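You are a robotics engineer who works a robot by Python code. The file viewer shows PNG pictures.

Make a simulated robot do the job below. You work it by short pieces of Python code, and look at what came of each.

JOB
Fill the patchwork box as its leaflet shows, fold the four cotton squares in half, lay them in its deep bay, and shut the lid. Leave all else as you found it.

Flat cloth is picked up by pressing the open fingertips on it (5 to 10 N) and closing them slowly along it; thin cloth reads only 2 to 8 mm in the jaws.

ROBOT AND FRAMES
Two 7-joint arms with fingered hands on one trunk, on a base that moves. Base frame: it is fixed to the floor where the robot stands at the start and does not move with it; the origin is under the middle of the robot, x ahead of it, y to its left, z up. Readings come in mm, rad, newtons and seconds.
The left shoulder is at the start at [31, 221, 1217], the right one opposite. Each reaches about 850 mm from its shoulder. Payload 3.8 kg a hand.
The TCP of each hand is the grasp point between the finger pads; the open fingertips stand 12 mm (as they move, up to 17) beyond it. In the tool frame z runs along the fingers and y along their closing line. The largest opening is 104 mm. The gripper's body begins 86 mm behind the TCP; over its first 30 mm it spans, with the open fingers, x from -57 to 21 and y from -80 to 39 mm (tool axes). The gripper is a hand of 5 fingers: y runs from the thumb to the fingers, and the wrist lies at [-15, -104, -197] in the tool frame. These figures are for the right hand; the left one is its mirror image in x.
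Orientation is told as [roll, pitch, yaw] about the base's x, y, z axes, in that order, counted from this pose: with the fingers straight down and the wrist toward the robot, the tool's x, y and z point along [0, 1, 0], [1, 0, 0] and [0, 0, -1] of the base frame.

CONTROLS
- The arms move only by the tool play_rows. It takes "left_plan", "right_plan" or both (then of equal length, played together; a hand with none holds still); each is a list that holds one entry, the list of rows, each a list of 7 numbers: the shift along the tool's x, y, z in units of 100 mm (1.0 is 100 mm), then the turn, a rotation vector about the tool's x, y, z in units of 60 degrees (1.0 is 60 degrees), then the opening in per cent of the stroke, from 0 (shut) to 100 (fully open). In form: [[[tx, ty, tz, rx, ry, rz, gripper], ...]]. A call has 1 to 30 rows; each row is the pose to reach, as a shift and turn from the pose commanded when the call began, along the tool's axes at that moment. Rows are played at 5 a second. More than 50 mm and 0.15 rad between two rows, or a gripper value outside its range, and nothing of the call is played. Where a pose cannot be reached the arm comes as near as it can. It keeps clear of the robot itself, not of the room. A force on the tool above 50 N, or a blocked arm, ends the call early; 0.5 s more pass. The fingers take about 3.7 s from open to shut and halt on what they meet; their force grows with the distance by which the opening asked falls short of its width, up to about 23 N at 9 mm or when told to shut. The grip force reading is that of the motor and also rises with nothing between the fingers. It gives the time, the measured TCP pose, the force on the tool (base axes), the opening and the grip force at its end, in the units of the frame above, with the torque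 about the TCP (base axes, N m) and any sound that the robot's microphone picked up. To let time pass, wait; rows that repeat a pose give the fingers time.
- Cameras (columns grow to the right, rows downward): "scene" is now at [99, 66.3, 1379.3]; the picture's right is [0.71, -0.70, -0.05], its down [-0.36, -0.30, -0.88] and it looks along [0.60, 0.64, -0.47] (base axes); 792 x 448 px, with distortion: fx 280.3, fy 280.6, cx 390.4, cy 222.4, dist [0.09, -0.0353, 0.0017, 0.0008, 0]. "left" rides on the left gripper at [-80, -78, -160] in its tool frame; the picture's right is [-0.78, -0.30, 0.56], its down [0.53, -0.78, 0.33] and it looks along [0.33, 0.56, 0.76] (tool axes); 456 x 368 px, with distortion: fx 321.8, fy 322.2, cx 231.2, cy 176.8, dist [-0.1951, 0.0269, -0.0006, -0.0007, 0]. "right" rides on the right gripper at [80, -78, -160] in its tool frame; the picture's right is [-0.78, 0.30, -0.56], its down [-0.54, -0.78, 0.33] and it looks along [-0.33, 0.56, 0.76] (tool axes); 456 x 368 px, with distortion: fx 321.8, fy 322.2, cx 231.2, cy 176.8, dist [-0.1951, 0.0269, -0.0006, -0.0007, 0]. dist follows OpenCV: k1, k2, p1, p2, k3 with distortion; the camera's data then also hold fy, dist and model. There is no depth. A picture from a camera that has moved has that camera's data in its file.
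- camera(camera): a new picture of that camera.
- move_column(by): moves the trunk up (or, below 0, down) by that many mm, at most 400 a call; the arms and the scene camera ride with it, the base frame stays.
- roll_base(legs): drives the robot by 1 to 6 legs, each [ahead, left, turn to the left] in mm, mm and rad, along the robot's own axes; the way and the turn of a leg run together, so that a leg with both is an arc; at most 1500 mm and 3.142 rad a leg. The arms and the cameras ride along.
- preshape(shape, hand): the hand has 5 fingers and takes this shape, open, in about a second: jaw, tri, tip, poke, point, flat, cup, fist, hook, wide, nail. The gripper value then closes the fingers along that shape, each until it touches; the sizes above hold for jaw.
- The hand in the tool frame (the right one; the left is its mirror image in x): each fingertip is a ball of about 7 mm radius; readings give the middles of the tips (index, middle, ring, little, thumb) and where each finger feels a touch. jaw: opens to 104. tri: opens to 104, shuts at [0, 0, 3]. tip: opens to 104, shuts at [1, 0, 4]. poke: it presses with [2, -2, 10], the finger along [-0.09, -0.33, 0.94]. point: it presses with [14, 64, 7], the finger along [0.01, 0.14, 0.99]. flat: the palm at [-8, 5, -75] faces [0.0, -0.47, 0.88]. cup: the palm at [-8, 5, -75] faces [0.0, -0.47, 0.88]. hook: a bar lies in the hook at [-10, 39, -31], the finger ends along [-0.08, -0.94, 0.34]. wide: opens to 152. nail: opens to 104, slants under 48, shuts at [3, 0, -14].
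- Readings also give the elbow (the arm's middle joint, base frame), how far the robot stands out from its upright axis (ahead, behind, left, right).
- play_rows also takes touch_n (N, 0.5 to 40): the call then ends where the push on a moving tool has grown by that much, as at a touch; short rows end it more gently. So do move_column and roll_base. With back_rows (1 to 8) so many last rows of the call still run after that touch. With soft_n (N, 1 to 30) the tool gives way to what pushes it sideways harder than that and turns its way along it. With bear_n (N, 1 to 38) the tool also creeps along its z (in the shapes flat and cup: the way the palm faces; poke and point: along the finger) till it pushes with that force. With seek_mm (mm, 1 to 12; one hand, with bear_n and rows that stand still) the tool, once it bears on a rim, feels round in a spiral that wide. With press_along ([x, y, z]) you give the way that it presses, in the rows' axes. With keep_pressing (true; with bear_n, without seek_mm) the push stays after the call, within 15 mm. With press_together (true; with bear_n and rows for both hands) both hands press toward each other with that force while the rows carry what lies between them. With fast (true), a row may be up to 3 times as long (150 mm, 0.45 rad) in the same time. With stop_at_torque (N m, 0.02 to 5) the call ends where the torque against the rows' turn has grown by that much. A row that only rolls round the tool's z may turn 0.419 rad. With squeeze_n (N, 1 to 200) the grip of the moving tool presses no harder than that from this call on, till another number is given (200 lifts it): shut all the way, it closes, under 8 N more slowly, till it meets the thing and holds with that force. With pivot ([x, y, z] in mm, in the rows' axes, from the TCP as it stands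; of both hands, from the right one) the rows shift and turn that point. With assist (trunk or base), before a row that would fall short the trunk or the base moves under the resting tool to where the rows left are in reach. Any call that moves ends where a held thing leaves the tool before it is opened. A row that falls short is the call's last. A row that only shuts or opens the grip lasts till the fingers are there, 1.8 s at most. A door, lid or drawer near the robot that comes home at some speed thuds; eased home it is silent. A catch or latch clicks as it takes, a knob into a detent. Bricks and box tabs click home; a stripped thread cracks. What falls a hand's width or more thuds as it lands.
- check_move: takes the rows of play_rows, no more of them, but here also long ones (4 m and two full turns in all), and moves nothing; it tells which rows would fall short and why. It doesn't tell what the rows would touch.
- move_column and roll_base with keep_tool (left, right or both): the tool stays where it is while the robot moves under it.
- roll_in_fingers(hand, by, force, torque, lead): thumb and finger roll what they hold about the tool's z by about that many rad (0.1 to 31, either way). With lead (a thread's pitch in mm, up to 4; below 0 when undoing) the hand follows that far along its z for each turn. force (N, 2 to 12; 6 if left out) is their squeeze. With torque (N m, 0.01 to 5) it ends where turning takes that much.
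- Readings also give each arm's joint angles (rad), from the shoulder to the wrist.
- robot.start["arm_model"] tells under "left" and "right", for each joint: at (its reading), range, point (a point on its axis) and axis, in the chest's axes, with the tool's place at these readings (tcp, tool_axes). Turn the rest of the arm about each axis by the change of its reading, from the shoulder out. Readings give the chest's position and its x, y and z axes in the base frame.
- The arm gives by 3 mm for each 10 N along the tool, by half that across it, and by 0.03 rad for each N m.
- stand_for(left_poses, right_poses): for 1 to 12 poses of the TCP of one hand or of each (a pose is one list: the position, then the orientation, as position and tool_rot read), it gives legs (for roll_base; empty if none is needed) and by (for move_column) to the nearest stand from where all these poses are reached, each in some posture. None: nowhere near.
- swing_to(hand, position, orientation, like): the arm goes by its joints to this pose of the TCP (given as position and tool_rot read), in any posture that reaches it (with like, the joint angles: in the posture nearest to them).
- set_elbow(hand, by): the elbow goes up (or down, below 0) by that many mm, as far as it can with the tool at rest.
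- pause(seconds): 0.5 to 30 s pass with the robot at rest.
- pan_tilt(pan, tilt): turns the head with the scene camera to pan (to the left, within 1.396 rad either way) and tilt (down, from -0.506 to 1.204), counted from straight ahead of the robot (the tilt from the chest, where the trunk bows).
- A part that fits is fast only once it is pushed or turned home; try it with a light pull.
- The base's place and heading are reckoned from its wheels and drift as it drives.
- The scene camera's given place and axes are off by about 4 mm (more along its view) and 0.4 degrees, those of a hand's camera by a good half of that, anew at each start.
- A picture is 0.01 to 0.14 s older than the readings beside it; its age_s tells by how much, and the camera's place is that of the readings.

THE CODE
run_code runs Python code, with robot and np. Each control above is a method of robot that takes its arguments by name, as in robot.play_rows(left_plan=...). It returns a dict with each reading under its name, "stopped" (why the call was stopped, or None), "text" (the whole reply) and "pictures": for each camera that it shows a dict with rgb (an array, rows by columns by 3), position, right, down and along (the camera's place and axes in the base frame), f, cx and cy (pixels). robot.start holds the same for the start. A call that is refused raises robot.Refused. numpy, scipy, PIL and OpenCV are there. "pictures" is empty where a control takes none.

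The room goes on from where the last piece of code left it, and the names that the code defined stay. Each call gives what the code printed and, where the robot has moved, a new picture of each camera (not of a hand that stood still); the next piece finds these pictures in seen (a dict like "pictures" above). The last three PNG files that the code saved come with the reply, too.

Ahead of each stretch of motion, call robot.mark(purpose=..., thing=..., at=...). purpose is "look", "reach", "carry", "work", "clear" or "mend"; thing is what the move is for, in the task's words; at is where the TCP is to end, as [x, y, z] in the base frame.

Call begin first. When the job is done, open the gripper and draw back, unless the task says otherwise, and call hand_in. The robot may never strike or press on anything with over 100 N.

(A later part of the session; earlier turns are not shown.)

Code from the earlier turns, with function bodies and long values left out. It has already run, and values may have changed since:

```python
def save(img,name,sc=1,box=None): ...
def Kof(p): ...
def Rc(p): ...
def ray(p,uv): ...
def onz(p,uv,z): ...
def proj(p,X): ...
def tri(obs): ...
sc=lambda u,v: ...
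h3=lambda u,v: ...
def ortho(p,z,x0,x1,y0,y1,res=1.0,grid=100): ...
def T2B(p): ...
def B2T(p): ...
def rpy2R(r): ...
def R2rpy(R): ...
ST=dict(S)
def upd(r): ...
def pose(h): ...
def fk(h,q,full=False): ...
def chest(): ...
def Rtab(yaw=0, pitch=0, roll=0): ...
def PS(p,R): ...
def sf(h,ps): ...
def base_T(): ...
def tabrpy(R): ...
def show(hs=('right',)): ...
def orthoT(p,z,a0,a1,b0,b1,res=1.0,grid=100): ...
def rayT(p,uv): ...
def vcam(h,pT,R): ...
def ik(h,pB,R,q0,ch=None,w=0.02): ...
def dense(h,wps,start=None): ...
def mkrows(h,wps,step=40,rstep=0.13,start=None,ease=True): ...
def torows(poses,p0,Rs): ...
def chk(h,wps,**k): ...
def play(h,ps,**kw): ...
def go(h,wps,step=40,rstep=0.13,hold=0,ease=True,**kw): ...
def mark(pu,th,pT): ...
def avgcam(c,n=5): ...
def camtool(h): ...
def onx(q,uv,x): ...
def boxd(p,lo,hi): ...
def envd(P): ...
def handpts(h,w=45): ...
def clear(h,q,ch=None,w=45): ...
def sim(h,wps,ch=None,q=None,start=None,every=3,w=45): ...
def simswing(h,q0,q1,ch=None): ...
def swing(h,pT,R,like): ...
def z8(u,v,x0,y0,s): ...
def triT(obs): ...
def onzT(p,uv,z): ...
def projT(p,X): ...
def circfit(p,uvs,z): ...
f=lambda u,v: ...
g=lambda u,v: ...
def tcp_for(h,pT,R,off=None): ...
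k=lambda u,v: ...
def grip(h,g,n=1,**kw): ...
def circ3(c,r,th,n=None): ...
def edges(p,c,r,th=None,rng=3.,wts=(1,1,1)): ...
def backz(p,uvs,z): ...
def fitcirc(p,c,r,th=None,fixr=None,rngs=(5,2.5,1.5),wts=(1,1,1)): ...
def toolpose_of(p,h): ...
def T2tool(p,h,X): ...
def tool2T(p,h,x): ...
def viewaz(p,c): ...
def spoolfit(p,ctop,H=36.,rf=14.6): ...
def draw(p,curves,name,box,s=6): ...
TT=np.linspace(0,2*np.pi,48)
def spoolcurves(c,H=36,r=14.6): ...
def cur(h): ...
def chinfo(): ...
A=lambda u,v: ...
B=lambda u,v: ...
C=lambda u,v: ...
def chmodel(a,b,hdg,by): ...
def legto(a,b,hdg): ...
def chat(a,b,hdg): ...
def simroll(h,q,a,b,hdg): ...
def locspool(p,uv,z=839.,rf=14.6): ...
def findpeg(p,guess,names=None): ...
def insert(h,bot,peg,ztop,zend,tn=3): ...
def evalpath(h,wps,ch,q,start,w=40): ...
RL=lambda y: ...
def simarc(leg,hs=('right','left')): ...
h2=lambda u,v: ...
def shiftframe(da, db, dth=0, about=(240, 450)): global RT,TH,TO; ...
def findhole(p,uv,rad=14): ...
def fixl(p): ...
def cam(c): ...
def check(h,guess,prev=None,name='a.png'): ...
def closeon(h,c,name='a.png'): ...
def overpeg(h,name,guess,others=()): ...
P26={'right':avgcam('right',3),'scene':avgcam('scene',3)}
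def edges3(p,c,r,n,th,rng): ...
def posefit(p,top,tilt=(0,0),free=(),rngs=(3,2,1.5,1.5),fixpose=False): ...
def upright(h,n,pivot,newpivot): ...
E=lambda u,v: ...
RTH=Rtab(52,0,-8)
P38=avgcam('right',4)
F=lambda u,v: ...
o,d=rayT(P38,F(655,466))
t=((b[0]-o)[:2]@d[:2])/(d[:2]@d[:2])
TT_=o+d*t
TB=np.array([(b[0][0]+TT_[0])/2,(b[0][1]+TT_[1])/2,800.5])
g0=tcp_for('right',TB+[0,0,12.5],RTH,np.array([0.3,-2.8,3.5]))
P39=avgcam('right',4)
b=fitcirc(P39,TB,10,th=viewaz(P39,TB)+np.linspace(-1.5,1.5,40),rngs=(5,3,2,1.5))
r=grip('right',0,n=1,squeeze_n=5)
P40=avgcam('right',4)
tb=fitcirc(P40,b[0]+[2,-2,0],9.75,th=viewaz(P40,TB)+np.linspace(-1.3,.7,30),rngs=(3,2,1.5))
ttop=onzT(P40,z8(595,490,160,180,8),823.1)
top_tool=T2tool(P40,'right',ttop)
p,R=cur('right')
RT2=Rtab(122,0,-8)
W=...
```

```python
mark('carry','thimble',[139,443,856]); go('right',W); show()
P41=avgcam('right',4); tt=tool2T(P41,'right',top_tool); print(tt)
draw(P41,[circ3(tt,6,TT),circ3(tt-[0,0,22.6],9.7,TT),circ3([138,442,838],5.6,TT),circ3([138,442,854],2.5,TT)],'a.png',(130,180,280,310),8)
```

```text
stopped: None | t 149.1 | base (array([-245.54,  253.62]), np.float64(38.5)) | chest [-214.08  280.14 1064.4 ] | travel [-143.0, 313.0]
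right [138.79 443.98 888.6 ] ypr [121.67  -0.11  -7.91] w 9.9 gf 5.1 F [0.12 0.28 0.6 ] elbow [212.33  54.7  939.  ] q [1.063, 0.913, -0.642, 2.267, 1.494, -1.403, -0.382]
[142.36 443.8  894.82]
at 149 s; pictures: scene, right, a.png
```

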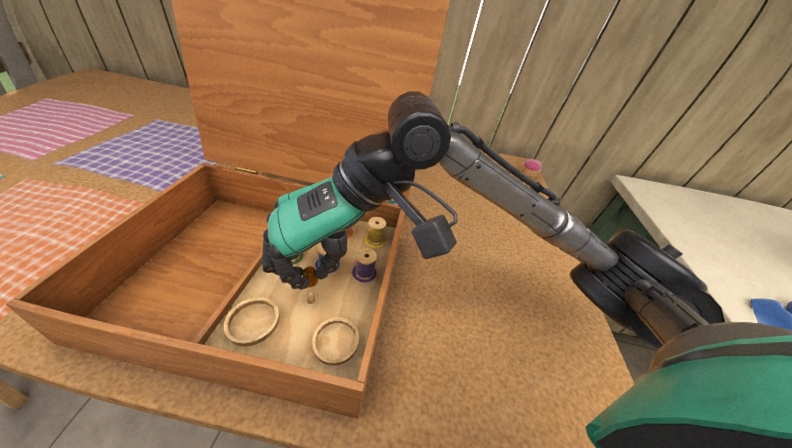

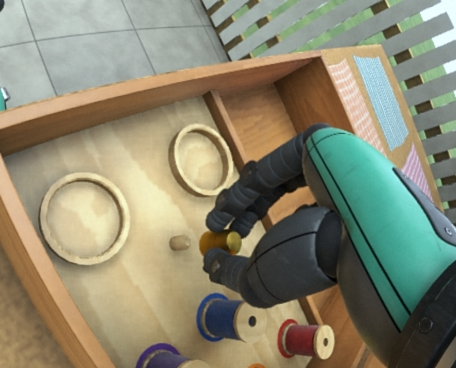

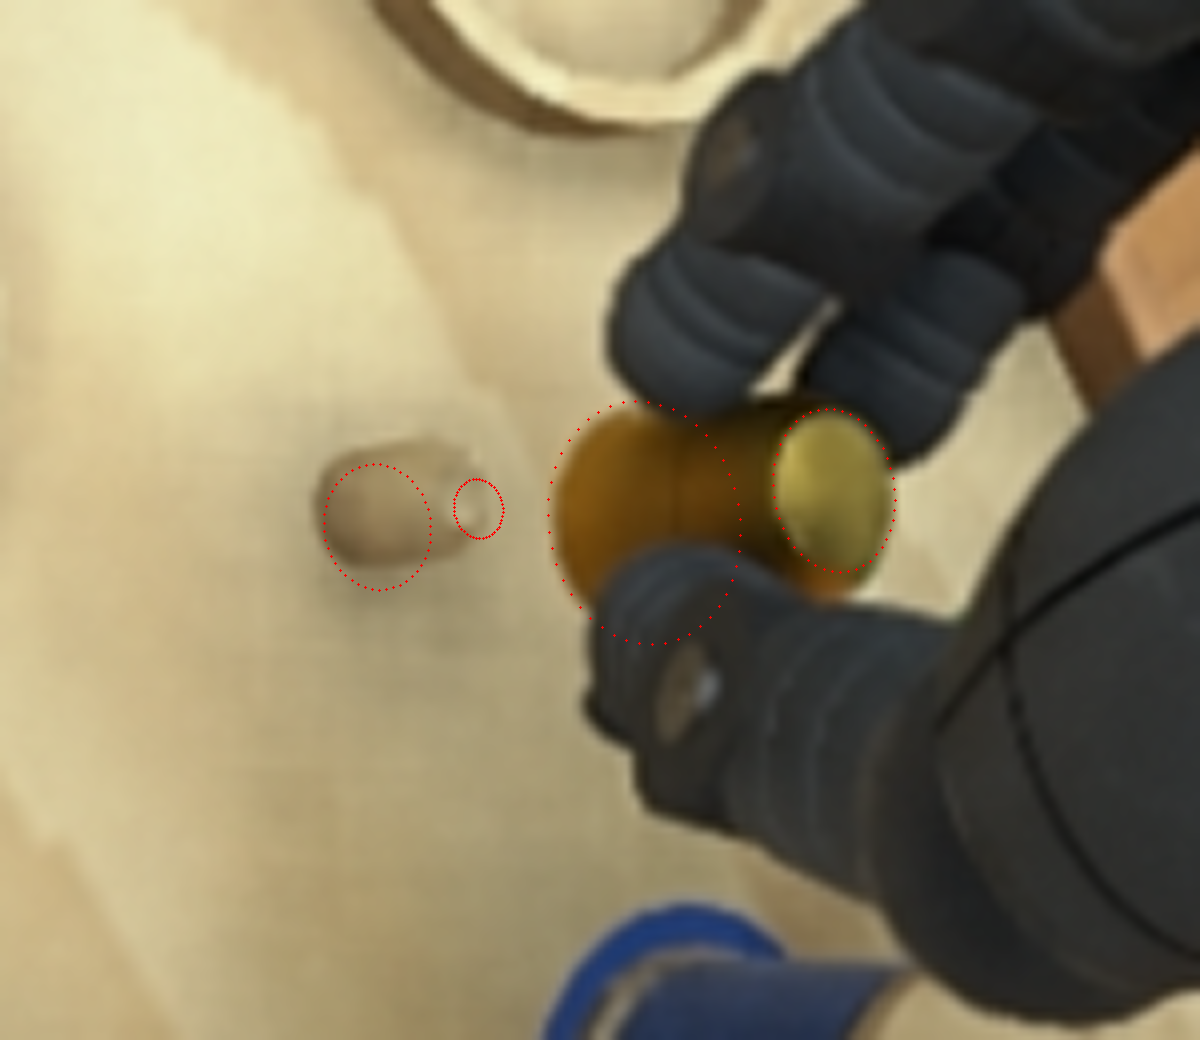

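```python
pg=fitcirc(P41,onzT(P41,z8(368,505,130,180,8),838),5.6,th=viewaz(P41,[138,442])+np.linspace(-1.5,1.5,30),rngs=(2,1.5)); print(pg,onzT(P41,z8(368,505,130,180,8),838))
for nm,uv,r_ in (('R',(85,218),23.7),('L',(201,160),25.6)):
    c=onzT(P41,uv,845); print(nm,c,fitcirc(P41,c,r_+4.2,th=viewaz(P41,c)+np.pi+np.linspace(-1.5,1.5,40),rngs=(3,2,1.5)))
peg=onzT(P41,z8(368,505,130,180,8),838)
r=insert('right',tt-[0,0,22.6],peg[:2],854,839,tn=2); show()
P9=avgcam('right',2); save(P9['rgb'],'a.png',8,(150,180,290,310))
```

```text
(array([135.98, 441.54, 838.  ]), np.float64(5.257152725193248), 0.045349495736190626, 30) [135.88 442.12 838.  ]
R [ 91.94 389.97 845.  ] (array([ 91.85, 391.31, 845.  ]), np.float64(27.632082731153062), 0.05011157396603849, 40)
L [ 90.83 492.1  845.  ] (array([ 89.01, 493.26, 845.  ]), np.float64(27.991484080980946), 0.3025881936399628, 32)
stopped: None | t 151.1 | base (array([-245.54,  253.62]), np.float64(38.5)) | chest [-214.04  280.23 1064.4 ] | travel [-143.0, 313.0]
right [133.25 442.97 855.  ] ypr [121.56  -0.17  -7.91] w 9.8 gf 5.2 F [-0.12  0.49  0.3 ] elbow [203.71  42.07 928.9 ] q [0.976, 0.939, -0.672, 2.292, 1.426, -1.33, -0.408]
at 151 s; pictures: scene, right, a.png
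```

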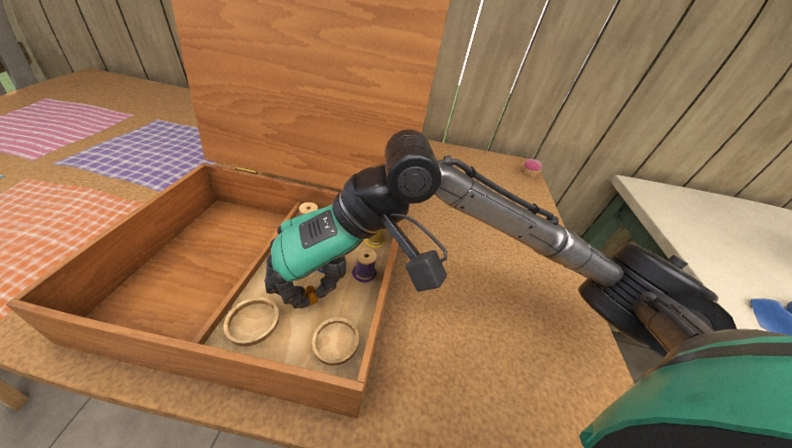

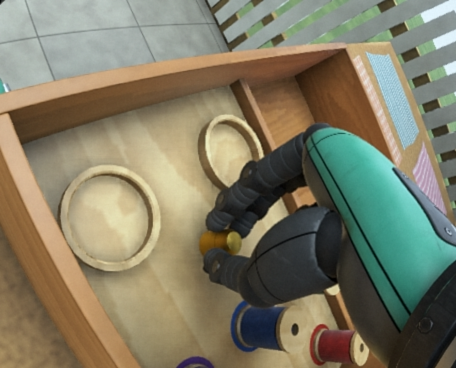

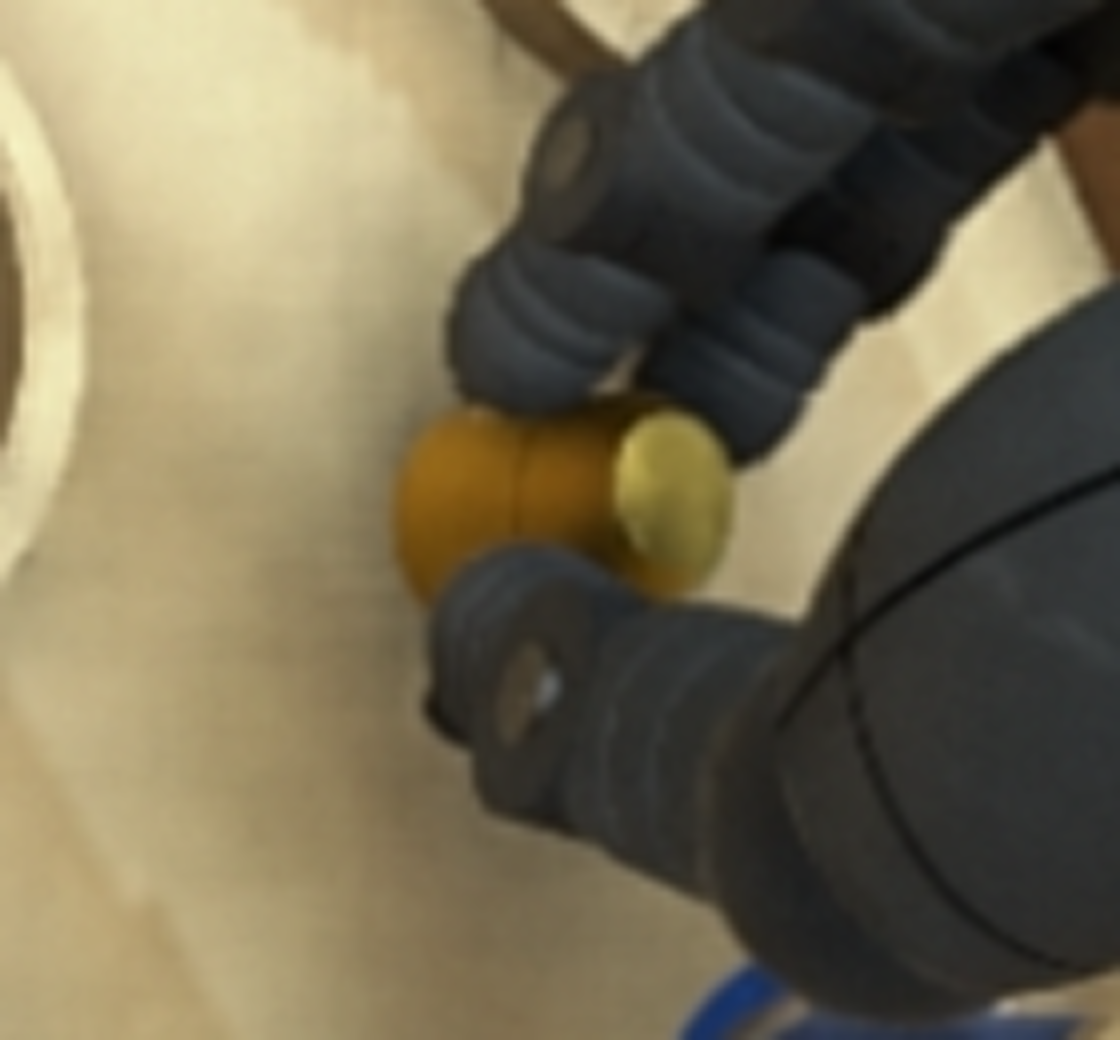

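```python
p,R=cur('right'); RTP=Rtab(106,0,0)
W=[(p+[0,0,35],R,24),([165,410,935],Rtab(122,0,-6),40),([290,262,942],Rtab(114,0,-3),60),([395,275,915],RTP,62),([408,358,870],RTP,62)]
sim('right',W+[([406,369,818],RTP,62)],w=62,every=2)
```

```text
0 [133. 443. 876.] e0 el [209.  50. 934.] ((62, 'table'), (37, 'box', 7)) [1.03, 0.92, -0.65, 2.29, 1.46, -1.37, -0.38]
2 [160. 415. 933.] e0 el [217.  42. 959.] ((87, 'table'), (40, 'box', 2)) [1.12, 0.98, -0.53, 2.22, 1.68, -1.49, -0.42]
4 [203. 353. 939.] e0 el [192. -28. 990.] ((91, 'lid'), (44, 'box', 0)) [0.93, 1.23, -0.32, 2.2, 1.88, -1.45, -0.59]
6 [244. 291. 941.] e0 el [ 139.  -92. 1103.] ((103, 'lid'), (46, 'box', 1)) [0.74, 1.74, -0.29, 2.12, 2.27, -1.2, -0.96]
8 [309. 263. 941.] e0 el [ 153.  -84. 1076.] ((109, 'lid'), (40, 'lid', 14)) [0.67, 1.63, -0.21, 1.89, 2.2, -1.35, -1.0]
10 [382. 270. 923.] e0 el [196. -21. 988.] ((109, 'lid'), (24, 'lid', 5)) [0.97, 1.21, -0.29, 1.58, 1.83, -1.65, -0.94]
12 [406. 327. 892.] e0 el [216.  33. 967.] ((73, 'lid'), (28, 'lid', 13)) [1.12, 1.01, -0.43, 1.44, 1.66, -1.63, -0.92]
14 [407. 368. 835.] e0 el [216.  57. 945.] ((57, 'lid'), (24, 'table', 0)) [1.09, 0.9, -0.5, 1.38, 1.58, -1.52, -0.95]
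15 [406. 369. 818.] e0 el [213.  56. 939.] ((58, 'lid'), (7, 'table', 1)) [1.06, 0.9, -0.5, 1.38, 1.57, -1.49, -0.97]
at 151 s; pictures: none, as the robot has not moved
```

```python
W=[(p+[0,0,35],R,24),([165,410,935],Rtab(122,0,-6),40),([290,255,942],Rtab(114,0,-3),60),([400,265,915],RTP,62),([410,358,868],RTP,62)]
mark('clear','thimble',[165,410,935]); grip('right',24)
mark('reach','tape measure',[406,369,818]); go('right',W); show()
P42=avgcam('right',4); save(P42['rgb'],'a.png',6,(100,150,290,320))
```

```text
stopped: None | t 156.1 | base (array([-245.54,  253.62]), np.float64(38.5)) | chest [-213.65  280.39 1063.2 ] | travel [-143.0, 313.0]
right [410.12 358.9  868.7 ] ypr [106.37   0.11  -0.29] w 65.1 gf 0.0 F [-0.37  0.16  1.  ] elbow [221.26  55.26 958.2 ] q [1.161, 0.93, -0.503, 1.381, 1.609, -1.585, -0.934]
at 156 s; pictures: scene, right, a.png
```

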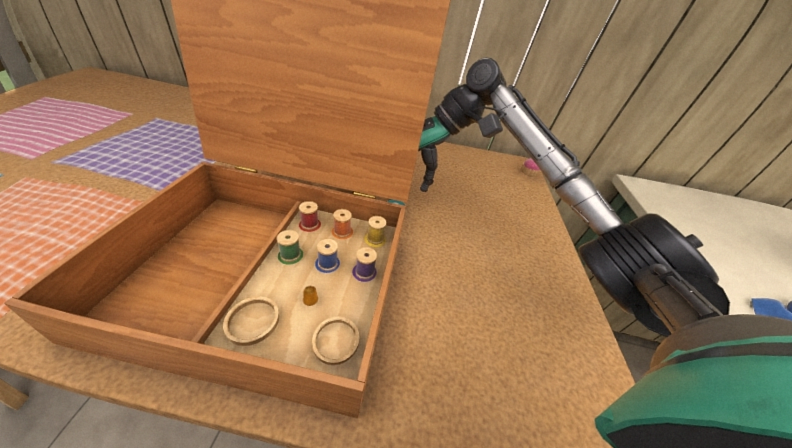

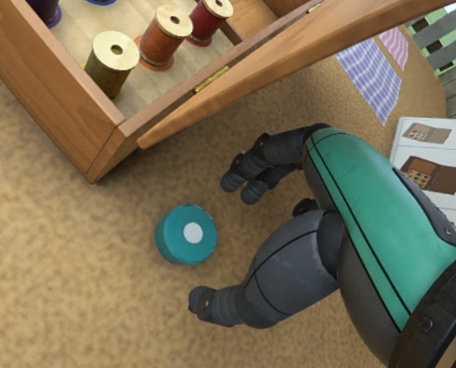

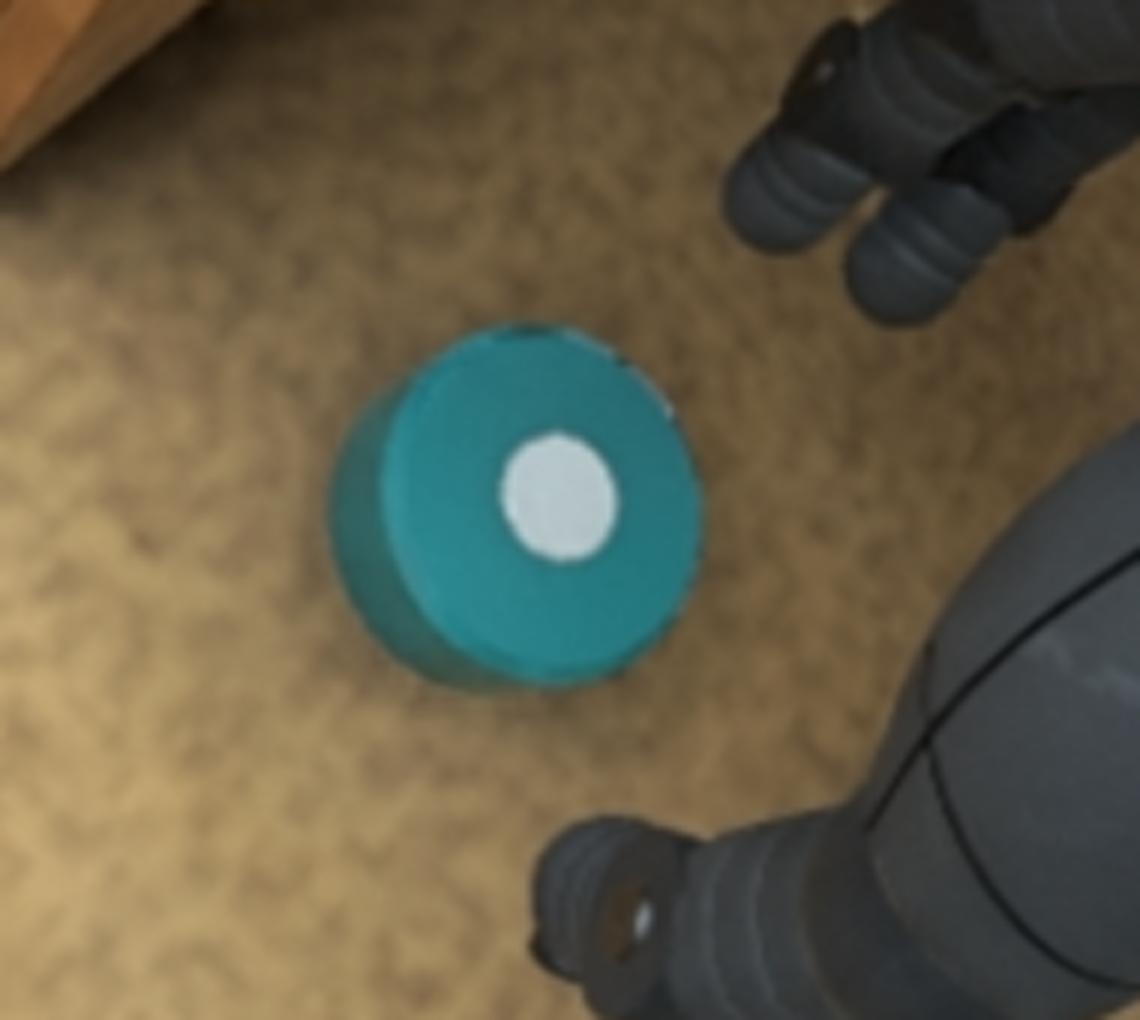

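```python
G_=lambda u,v:z8(u,v,100,150,6); az=viewaz(P42,[406,369])
bt=fitcirc(P42,[406,369,802],22.6,th=az+np.linspace(-1.4,1.4,40),rngs=(6,3,2,1.5)); print('bottom',bt)
for z in (818,820,822,824):
    print(z,'button',fitcirc(P42,onzT(P42,G_(560,496),z),8,rngs=(2,1.5))[:2],'top',fitcirc(P42,onzT(P42,G_(552,500),z),22,th=az+np.pi+np.linspace(-1.4,1.4,40),rngs=(3,2,1.5))[:2])
```

```text
bottom (array([404.44, 370.38, 802.  ]), np.float64(22.27303328968119), 0.06422127424065494, 35)
818 button (array([405.58, 372.23, 818.  ]), np.float64(7.891675854403109)) top (array([404.54, 370.97, 818.  ]), np.float64(22.26711783368938))
820 button (array([405.09, 371.19, 820.  ]), np.float64(7.818355147331502)) top (array([404.03, 369.87, 820.  ]), np.float64(22.1070965070805))
822 button (array([404.61, 370.15, 822.  ]), np.float64(7.742944242647416)) top (array([403.55, 368.82, 822.  ]), np.float64(21.91577406422097))
824 button (array([404.12, 369.1 , 824.  ]), np.float64(7.668511227598169)) top (array([403.06, 367.78, 824.  ]), np.float64(21.717415711870235))
at 156 s; pictures: none, as the robot has not moved
```

```python
TP=np.array([404.5,370.4,821.5]); g0=tcp_for('right',TP-[0,0,6.3],RTP,np.array([0.,-1.2,3.6]))
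go('right',[(g0+[1,-1,25],RTP,62),(g0,RTP,60)],step=18); show()
P43=avgcam('right',4); bu=fitcirc(P43,TP,7.75,rngs=(5,3,1.5)); print(bu,T2tool(P43,'right',bu[0]-[0,0,6.3]),ST['right_fingertips'])
print(triT([(P42,projT(P42,[404.7,370.4,821.5])[0]),(P43,projT(P43,bu[0])[0])]))
draw(P43,[circ3(bu[0],7.75,TT),circ3(bu[0]-[0,0,2.5],22.3,TT),circ3(bu[0]-[0,0,19.5],22.3,TT)],'a.png',(140,160,290,330),6)
```

```text
stopped: None | t 157.4 | base (array([-245.54,  253.62]), np.float64(38.5)) | chest [-213.57  280.57 1063.2 ] | travel [-143.0, 313.0]
right [404.14 371.44 818.9 ] ypr [105.92   0.     0.23] w 63.4 gf 0.0 F [0.06 0.41 0.5 ] elbow [214.16  56.2  939.1 ] q [1.068, 0.904, -0.515, 1.384, 1.58, -1.491, -0.958]
(array([404.9 , 369.81, 821.5 ]), np.float64(7.6793653440550145), 0.05508720378055498, 72) [ 0.52 -2.01  3.25] [[8.9, 37.6, 4.4], [-10.3, 37.9, 3.7], [-25.1, -6.4, -55.0], [-36.5, -8.8, -62.0], [0.3, -39.3, 3.3]]
(array([404.97, 370.43, 820.93]), [0.3, 0.3])
at 157 s; pictures: scene, right, a.png
```

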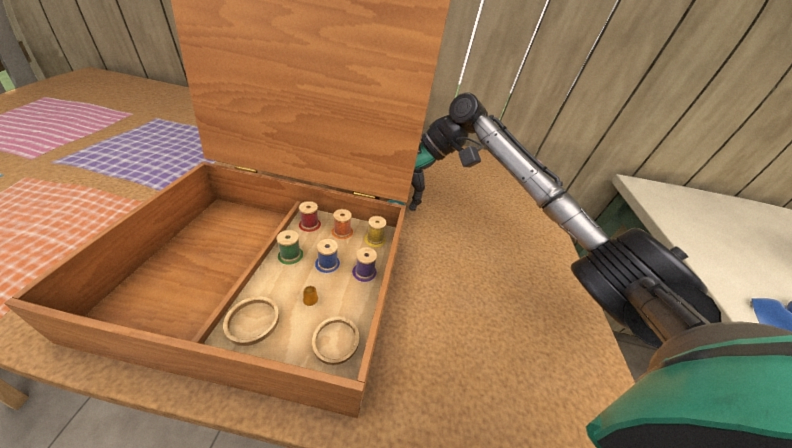

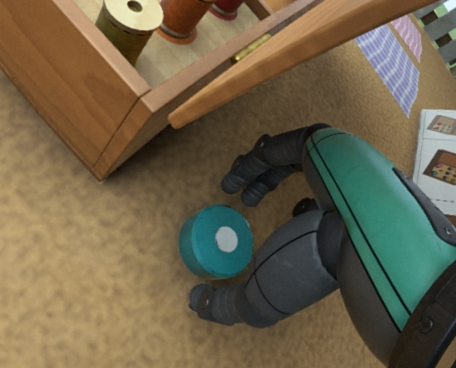

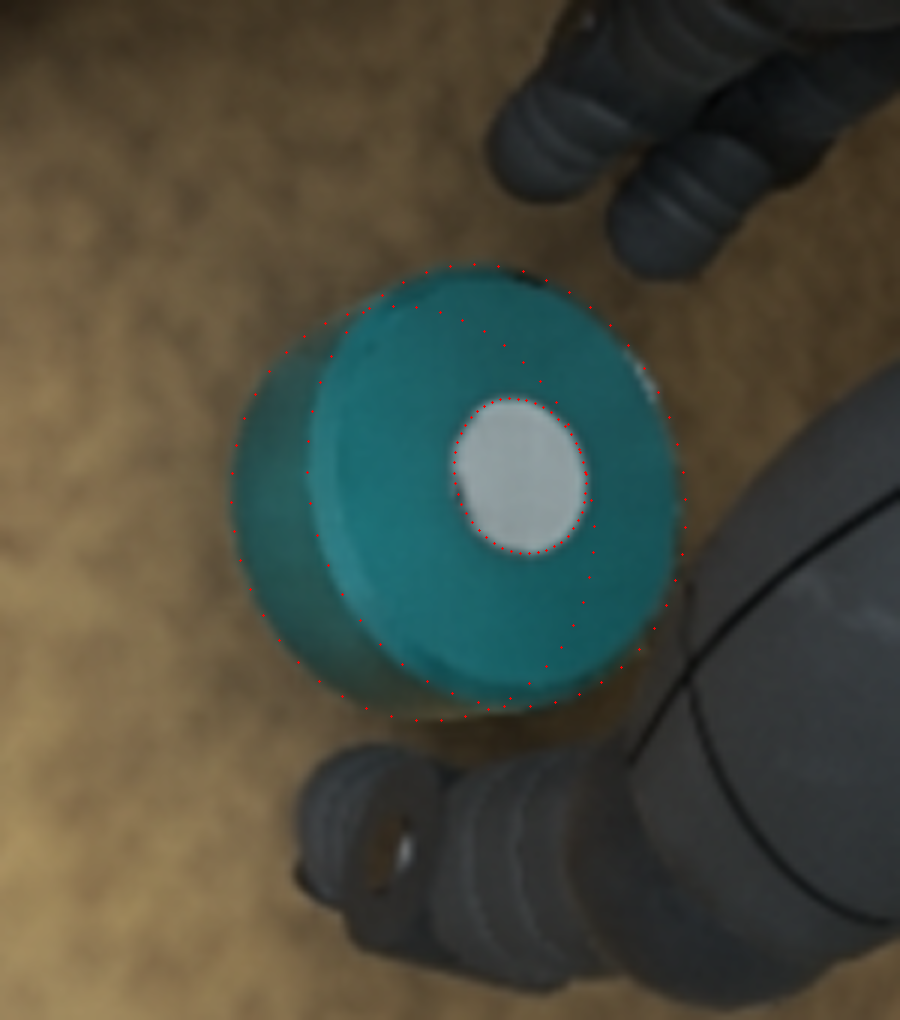

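```python
r=grip('right',0,squeeze_n=8); show(); print(r['right_fingertips'],r.get('right_touch'))
P44=avgcam('right',4); bu=fitcirc(P44,bu[0],7.7,rngs=(5,3,1.5)); top_tool=T2tool(P44,'right',bu[0]); print(bu,top_tool)
draw(P44,[circ3(bu[0],7.7,TT),circ3(bu[0]-[0,0,2.5],22.2,TT),circ3(bu[0]-[0,0,19.5],22.2,TT)],'a.png',(140,160,290,330),6)
p,R=cur('right'); RT3=Rtab(127,0,0)
W=[(p+[3,-8,45],R),([400,268,915],RTP),([285,255,938],Rtab(116,0,0)),([140,345,932],RT3),([92,391,885],RT3)]
sim('right',W+[([92,391,858],RT3)],w=44,every=2)
```

```text
stopped: None | t 159.3 | base (array([-245.54,  253.62]), np.float64(38.5)) | chest [-213.61  280.48 1063.2 ] | travel [-143.0, 313.0]
right [404.14 371.44 819.1 ] ypr [105.8    0.     0.23] w 38.4 gf 5.8 F [0.23 0.55 0.6 ] elbow [214.16  56.2  939.8 ] q [1.068, 0.904, -0.515, 1.384, 1.58, -1.491, -0.958]
[[8.2, 24.7, 4.0], [-8.9, 25.6, 3.6], [-25.2, -7.4, -59.6], [-35.8, -7.6, -66.2], [-0.1, -30.3, 3.3]] [[5.8, 19.1, 4.2], [-6.7, 19.3, 4.1], None, None, [-0.1, -24.3, 3.0]]
(array([405.21, 369.12, 821.5 ]), np.float64(7.8203408259028935), 0.04948433239282313, 72) [ 0.4  -2.62 -2.8 ]
0 [406. 370. 840.] e0 el [218.  58. 946.] ((54, 'lid'), (29, 'table', 1)) [1.11, 0.91, -0.51, 1.38, 1.59, -1.53, -0.94]
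2 [406. 323. 892.] e0 el [216.  29. 967.] ((76, 'lid'), (29, 'lid', 13)) [1.12, 1.02, -0.44, 1.44, 1.68, -1.63, -0.92]
4 [389. 263. 922.] e0 el [198. -19. 989.] ((118, 'lid'), (38, 'lid', 5)) [1.0, 1.2, -0.32, 1.54, 1.84, -1.67, -0.96]
6 [315. 256. 936.] e0 el [ 165.  -72. 1037.] ((111, 'lid'), (44, 'lid', 14)) [0.66, 1.48, -0.12, 1.83, 2.11, -1.51, -0.96]
8 [242. 266. 938.] e0 el [ 129.  -95. 1121.] ((113, 'lid'), (63, 'box', 4)) [0.74, 1.82, -0.35, 2.09, 2.39, -1.25, -1.08]
10 [181. 310. 935.] e0 el [ 155.  -81. 1087.] ((112, 'lid'), (37, 'box', 1)) [0.4, 1.66, 0.09, 2.25, 2.26, -1.24, -0.85]
12 [125. 358. 927.] e0 el [ 161.  -39. 1174.] ((128, 'lid'), (31, 'box', 0)) [0.03, 1.99, 0.39, 2.34, 2.46, -0.92, -0.89]
14 [ 92. 391. 875.] e0 el [ 178.   14. 1202.] ((97, 'box'), (1, 'box', 2)) [-0.2, 2.19, 0.47, 2.4, 2.45, -0.62, -0.87]
15 [ 92. 391. 858.] e0 el [ 183.   21. 1200.] ((80, 'box'), (-6, 'box', 7)) [-0.24, 2.2, 0.45, 2.4, 2.42, -0.57, -0.89]
at 159 s; pictures: scene, right, a.png
```

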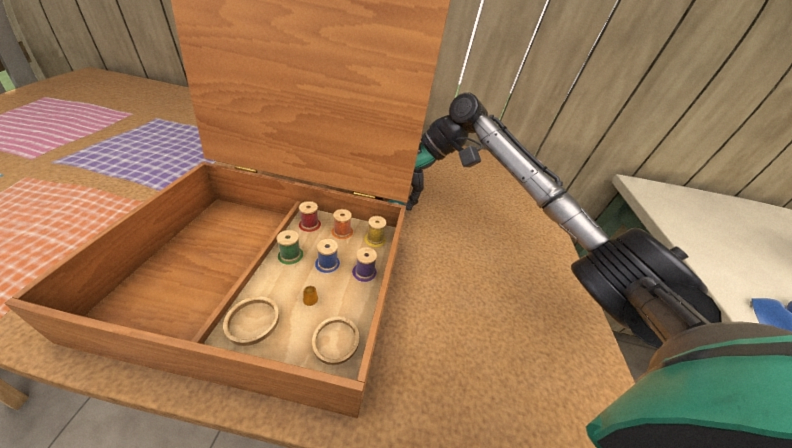

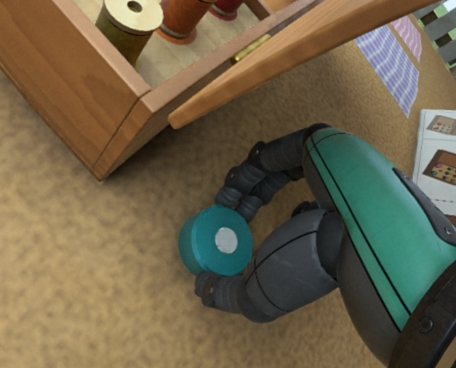

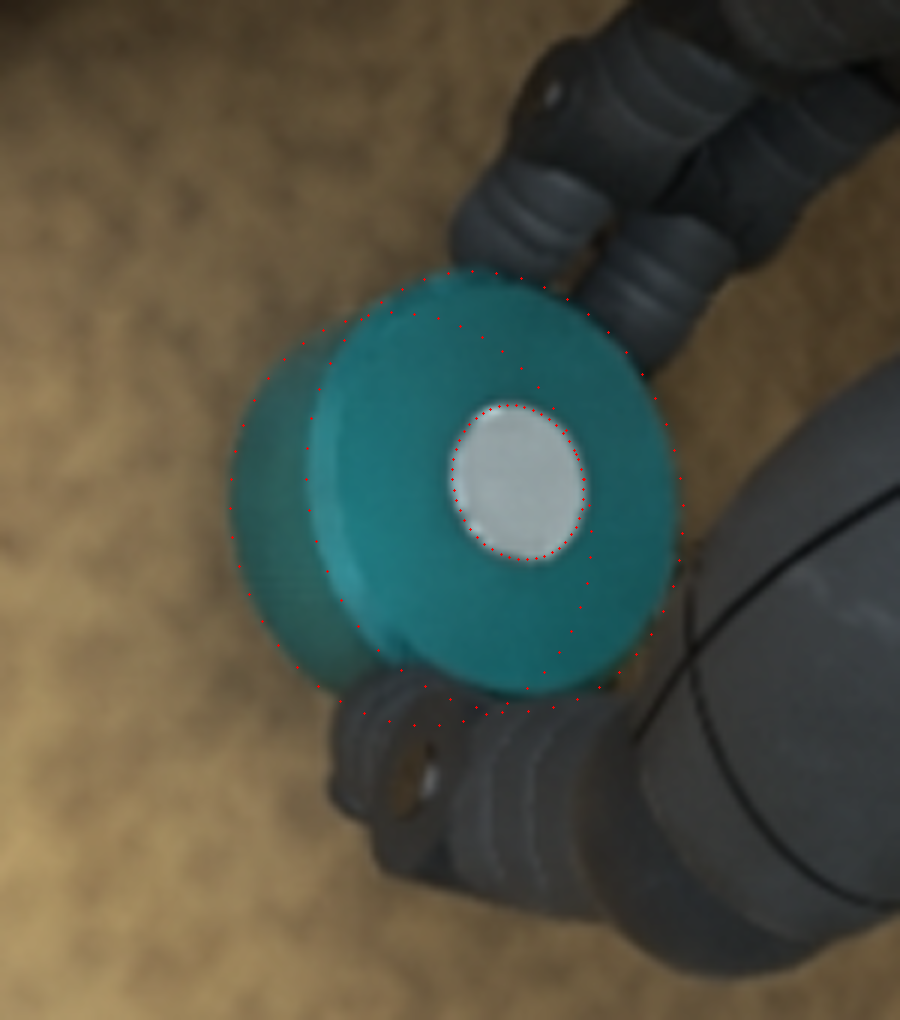

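```python
print('front floor edge',[onzT(P41,uv,838) for uv in ((30,150),(190,98))]); print('front rim in',[onzT(P41,uv,882) for uv in ((30,119),(200,75))])
print('right rim in',[onzT(P41,uv,882) for uv in ((10,185),(110,356))])
print('divider top',[onzT(P41,uv,z) for uv,z in (((207,92),848),((207,92),855))],'divider foot',onzT(P41,(203,96),838))
save(P41['rgb'],'a.png',3)
qq=np.array([1.02,0.92,-0.64,2.27,1.47,-1.38,-0.41])
sim('right',[([92,391,885],RT3),([92,391,858],RT3)],q=qq,start=(T2B([139,443,873]),RT2),w=44,every=1)
```

```text
front floor edge [array([ 41.04, 379.35, 838.  ]), array([ 38.65, 517.6 , 838.  ])]
front rim in [array([ 38.23, 373.  , 882.  ]), array([ 36.39, 493.51, 882.  ])]
right rim in [array([ 64.5 , 352.26, 882.  ]), array([154.42, 354.7 , 882.  ])]
divider top [array([ 40.1 , 529.37, 848.  ]), array([ 42.08, 521.75, 855.  ])] divider foot [ 39.91 533.23 838.  ]
0 [126. 429. 878.] e0 el [207.  41. 935.] ((63, 'table'), (32, 'box', 7)) [1.0, 0.95, -0.61, 2.32, 1.52, -1.39, -0.39]
1 [103. 403. 884.] e0 el [204.  23. 943.] ((71, 'table'), (13, 'box', 2)) [0.97, 1.02, -0.56, 2.39, 1.62, -1.4, -0.37]
2 [ 92. 391. 874.] e0 el [200.  16. 942.] ((70, 'table'), (0, 'box', 7)) [0.93, 1.04, -0.56, 2.4, 1.67, -1.4, -0.41]
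3 [ 92. 391. 858.] e0 el [196.  10. 939.] ((67, 'table'), (-6, 'box', 7)) [0.88, 1.05, -0.57, 2.4, 1.64, -1.37, -0.43]
at 159 s; pictures: a.png
```

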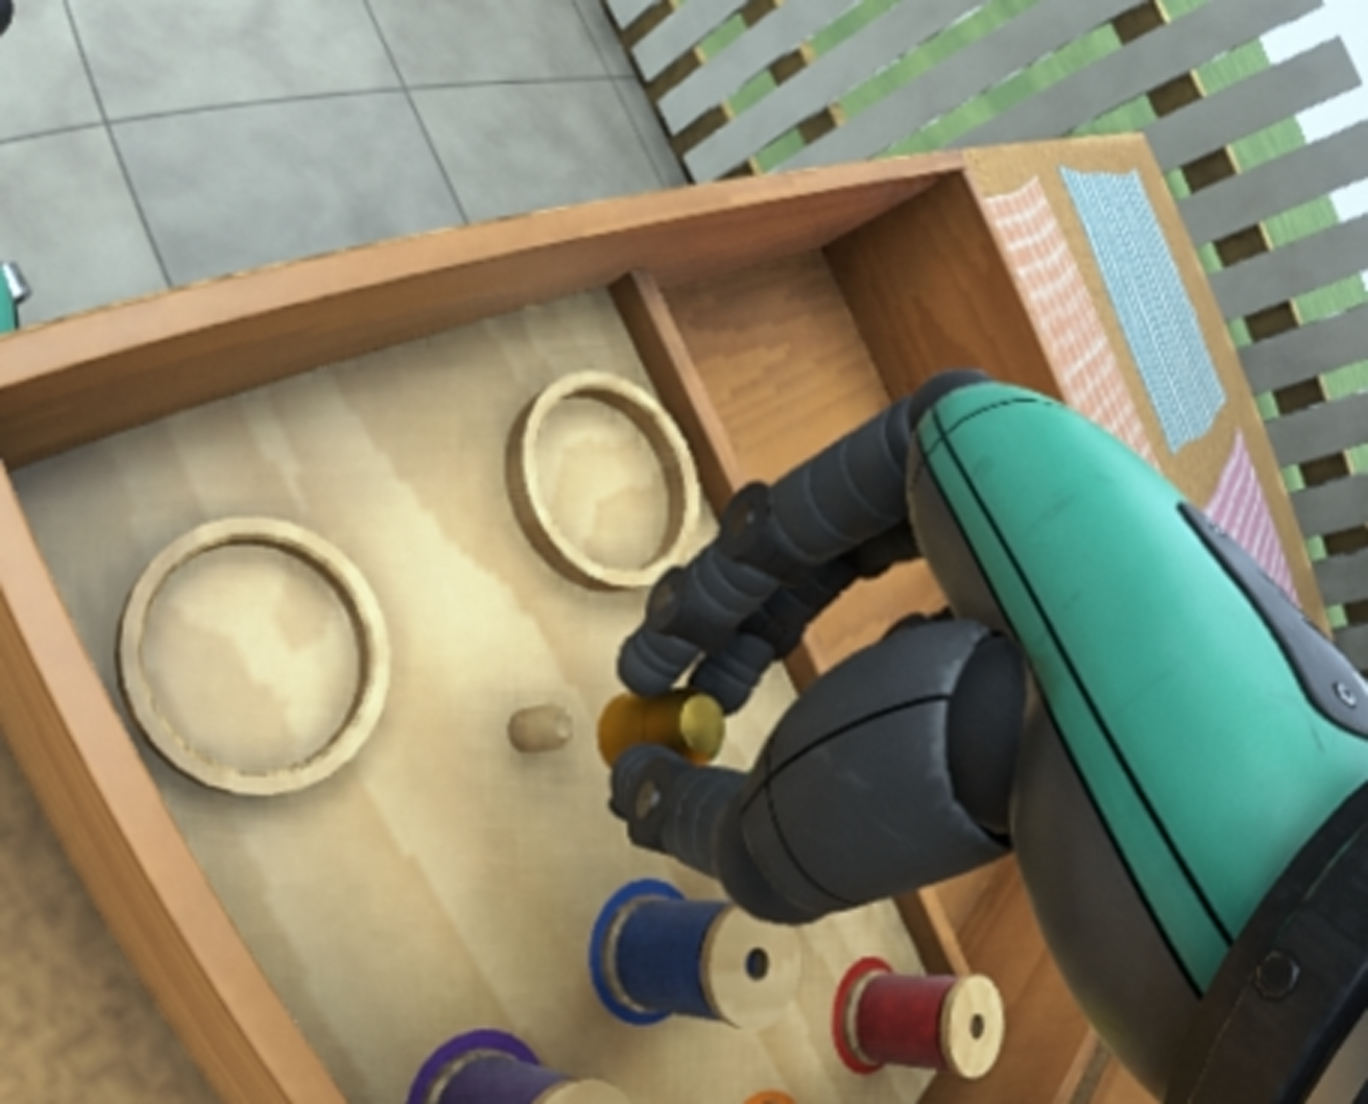

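```python
RT3=Rtab(134,0,0)
W=[(p+[3,-8,45],R),([400,268,915],RTP),([285,258,935],Rtab(118,0,0)),([145,350,930],RT3),([92,395,905],RT3),([91,393,882],RT3)]
mark('carry','tape measure',[91,393,857]); go('right',W); show()
P45=avgcam('right',4); bu=fitcirc(P45,tool2T(P45,'right',top_tool),7.7,rngs=(5,3,1.5)); print(bu)
az=viewaz(P45,bu[0]); bt=fitcirc(P45,bu[0]-[0,0,19.5],22.2,th=az+np.linspace(-1.4,1.0,40),rngs=(3,2,1.5)); print(bt)
draw(P45,[circ3(bu[0],7.7,TT),circ3(bu[0]-[0,0,2.5],22.2,TT),circ3(bu[0]-[0,0,19.5],22.2,TT),circ3([92,391,845],23.6,TT),circ3([92,391,845],27.7,TT)],'a.png',(110,160,290,330),7)
S45=avgcam('scene',5); save(S45['rgb'],'b.png',8,(270,270,400,400))
```

```text
stopped: None | t 162.8 | base (array([-245.45,  253.58]), np.float64(38.5)) | chest [-213.88  279.83 1063.9 ] | travel [-143.0, 313.0]
right [ 90.48 392.36 881.8 ] ypr [133.99  -0.17   0.  ] w 38.2 gf 7.6 F [0.12 0.28 0.3 ] elbow [204.1   32.23 935.9 ] q [0.965, 0.977, -0.567, 2.347, 1.731, -1.473, -0.506]
(array([ 92.61, 391.28, 884.31]), np.float64(7.666718640022123), 0.13547690706048687, 72)
(array([ 92.31, 391.41, 864.81]), np.float64(22.562241096577313), 0.09266121447115694, 37)
at 163 s; pictures: scene, right, a.png, b.png
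```

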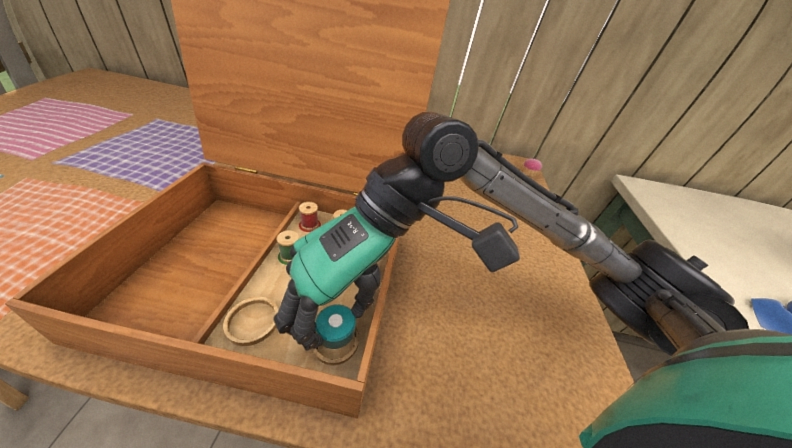

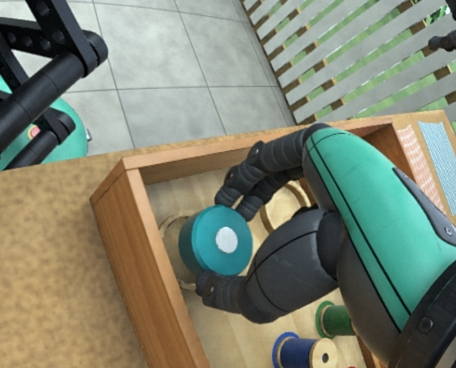

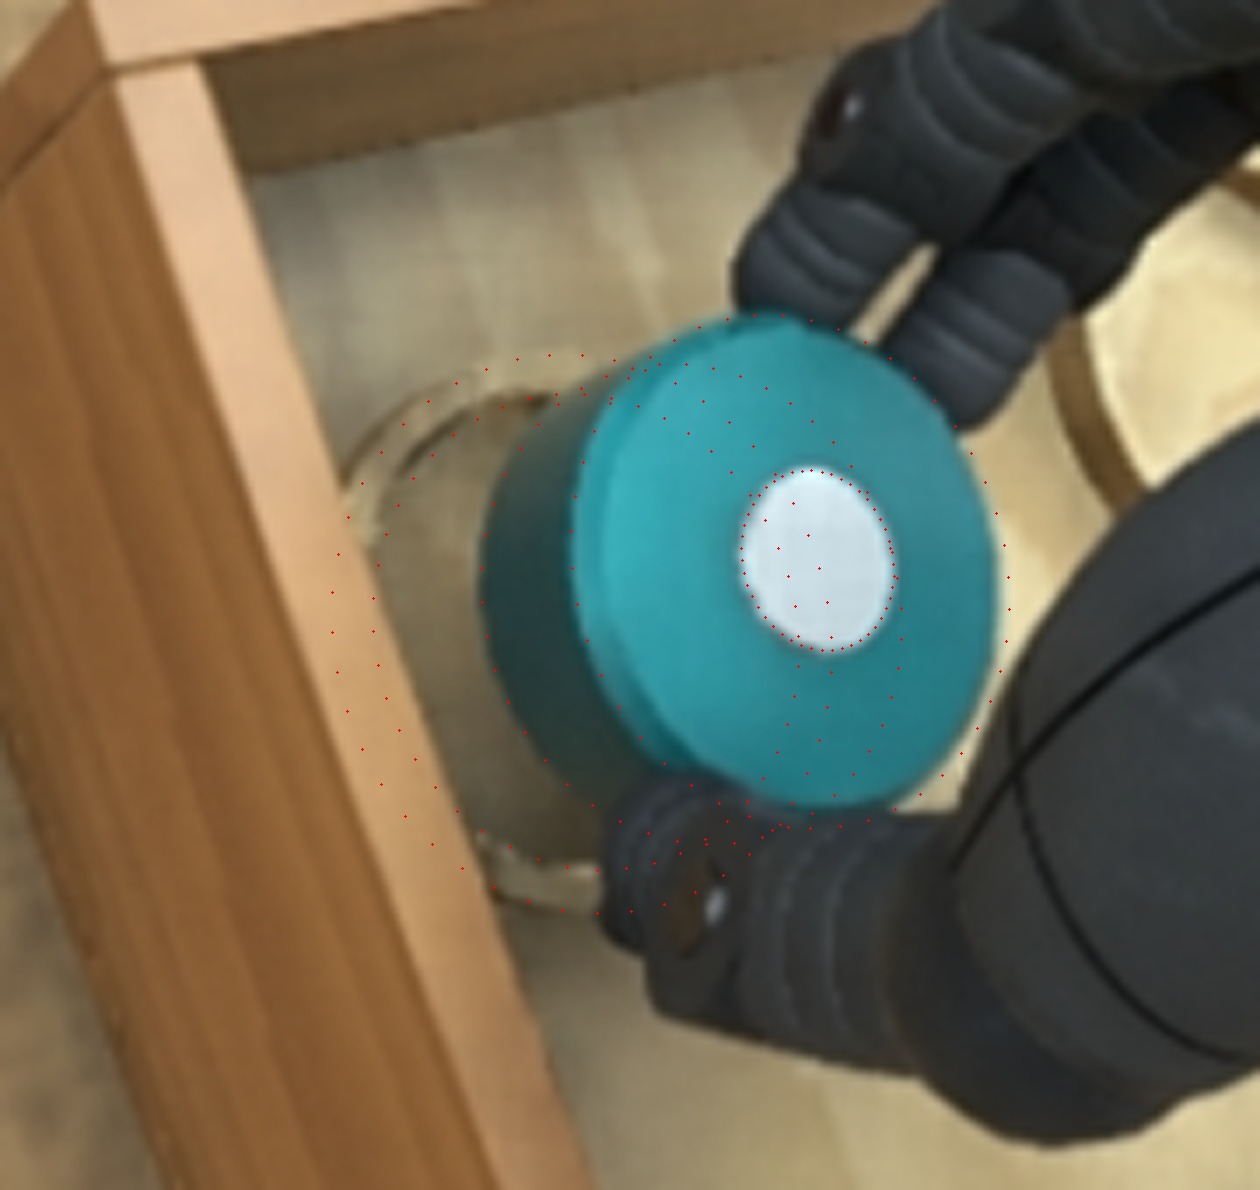

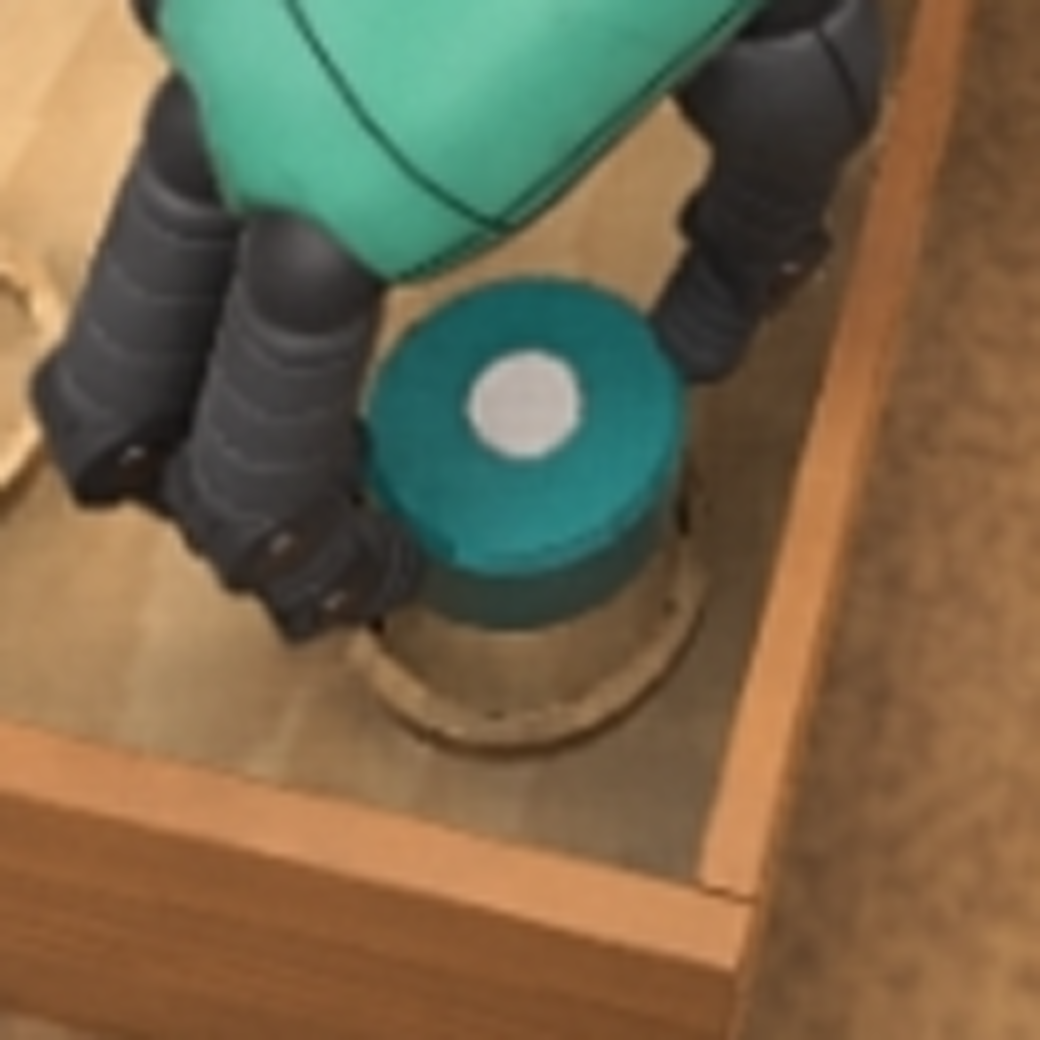

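```python
Sz=lambda u,v:z8(u,v,270,270,8)
sb=fitcirc(S45,onzT(S45,Sz(525,403),884.3),7.7,rngs=(2,1.5)); print('scene button',sb)
S0=avgcam('scene',1)
rg=fitcirc(P26['scene'],[92,393,845],27.7) if False else None
c=onzT(S45,Sz(527,580),845); az=viewaz(S45,c)
ri=circfit(S45,[Sz(378,630),Sz(420,685),Sz(500,713),Sz(590,690),Sz(655,630),Sz(682,540)],845); ro=circfit(S45,[Sz(352,655),Sz(410,722),Sz(505,745),Sz(610,717),Sz(685,640),Sz(703,570)],845); print(ri,ro)
H_=lambda u,v:z8(u,v,110,160,7)
print('hand ring',circfit(P45,[H_(385,487),H_(440,425),H_(500,395),H_(545,393),H_(490,838),H_(540,862),H_(595,868)],845))
```

```text
scene button (array([ 92.76, 395.69, 884.3 ]), np.float64(7.921386728361694), 0.10955938483466543, 72)
(array([ 90.8 , 394.84]), np.float64(23.73448934902342)) (array([ 89.87, 394.64]), np.float64(27.606856048152153))
hand ring (array([ 90.96, 389.2 ]), np.float64(23.49604638377671))
at 163 s; pictures: none, as the robot has not moved
```

```python
p,R=cur('right'); t=p+[-1.4,-1.4,0]
r=play('right',[(T2B(t-[0,0,dz]),R,0) for dz in (4,9,14,17,20,22.5,25)],touch_n=2.5); show(); print(r.get('right_touch'))
P46=avgcam('right',3); bu=fitcirc(P46,tool2T(P46,'right',top_tool),7.7,rngs=(5,3,1.5)); print(bu)
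save(P46['rgb'],'a.png',7,(110,160,290,330)); save(avgcam('scene',4)['rgb'],'b.png',8,(270,280,400,400))
```

```text
stopped: None | t 164.6 | base (array([-245.54,  253.62]), np.float64(38.5)) | chest [-213.91  280.28 1063.8 ] | travel [-143.0, 313.0]
right [ 89.06 391.33 856.2 ] ypr [133.93  -0.29   0.  ] w 38.4 gf 7.7 F [0.14 0.59 0.4 ] elbow [197.05  20.99 931.1 ] q [0.894, 1.002, -0.585, 2.358, 1.681, -1.421, -0.548]
[[6.7, 20.1, 4.2], [-6.9, 19.7, 4.5], None, None, [0.4, -24.0, 3.1]]
(array([ 91.27, 390.41, 858.76]), np.float64(7.664278849467558), 0.14132199657005895, 72)
at 165 s; pictures: scene, right, a.png, b.png
```

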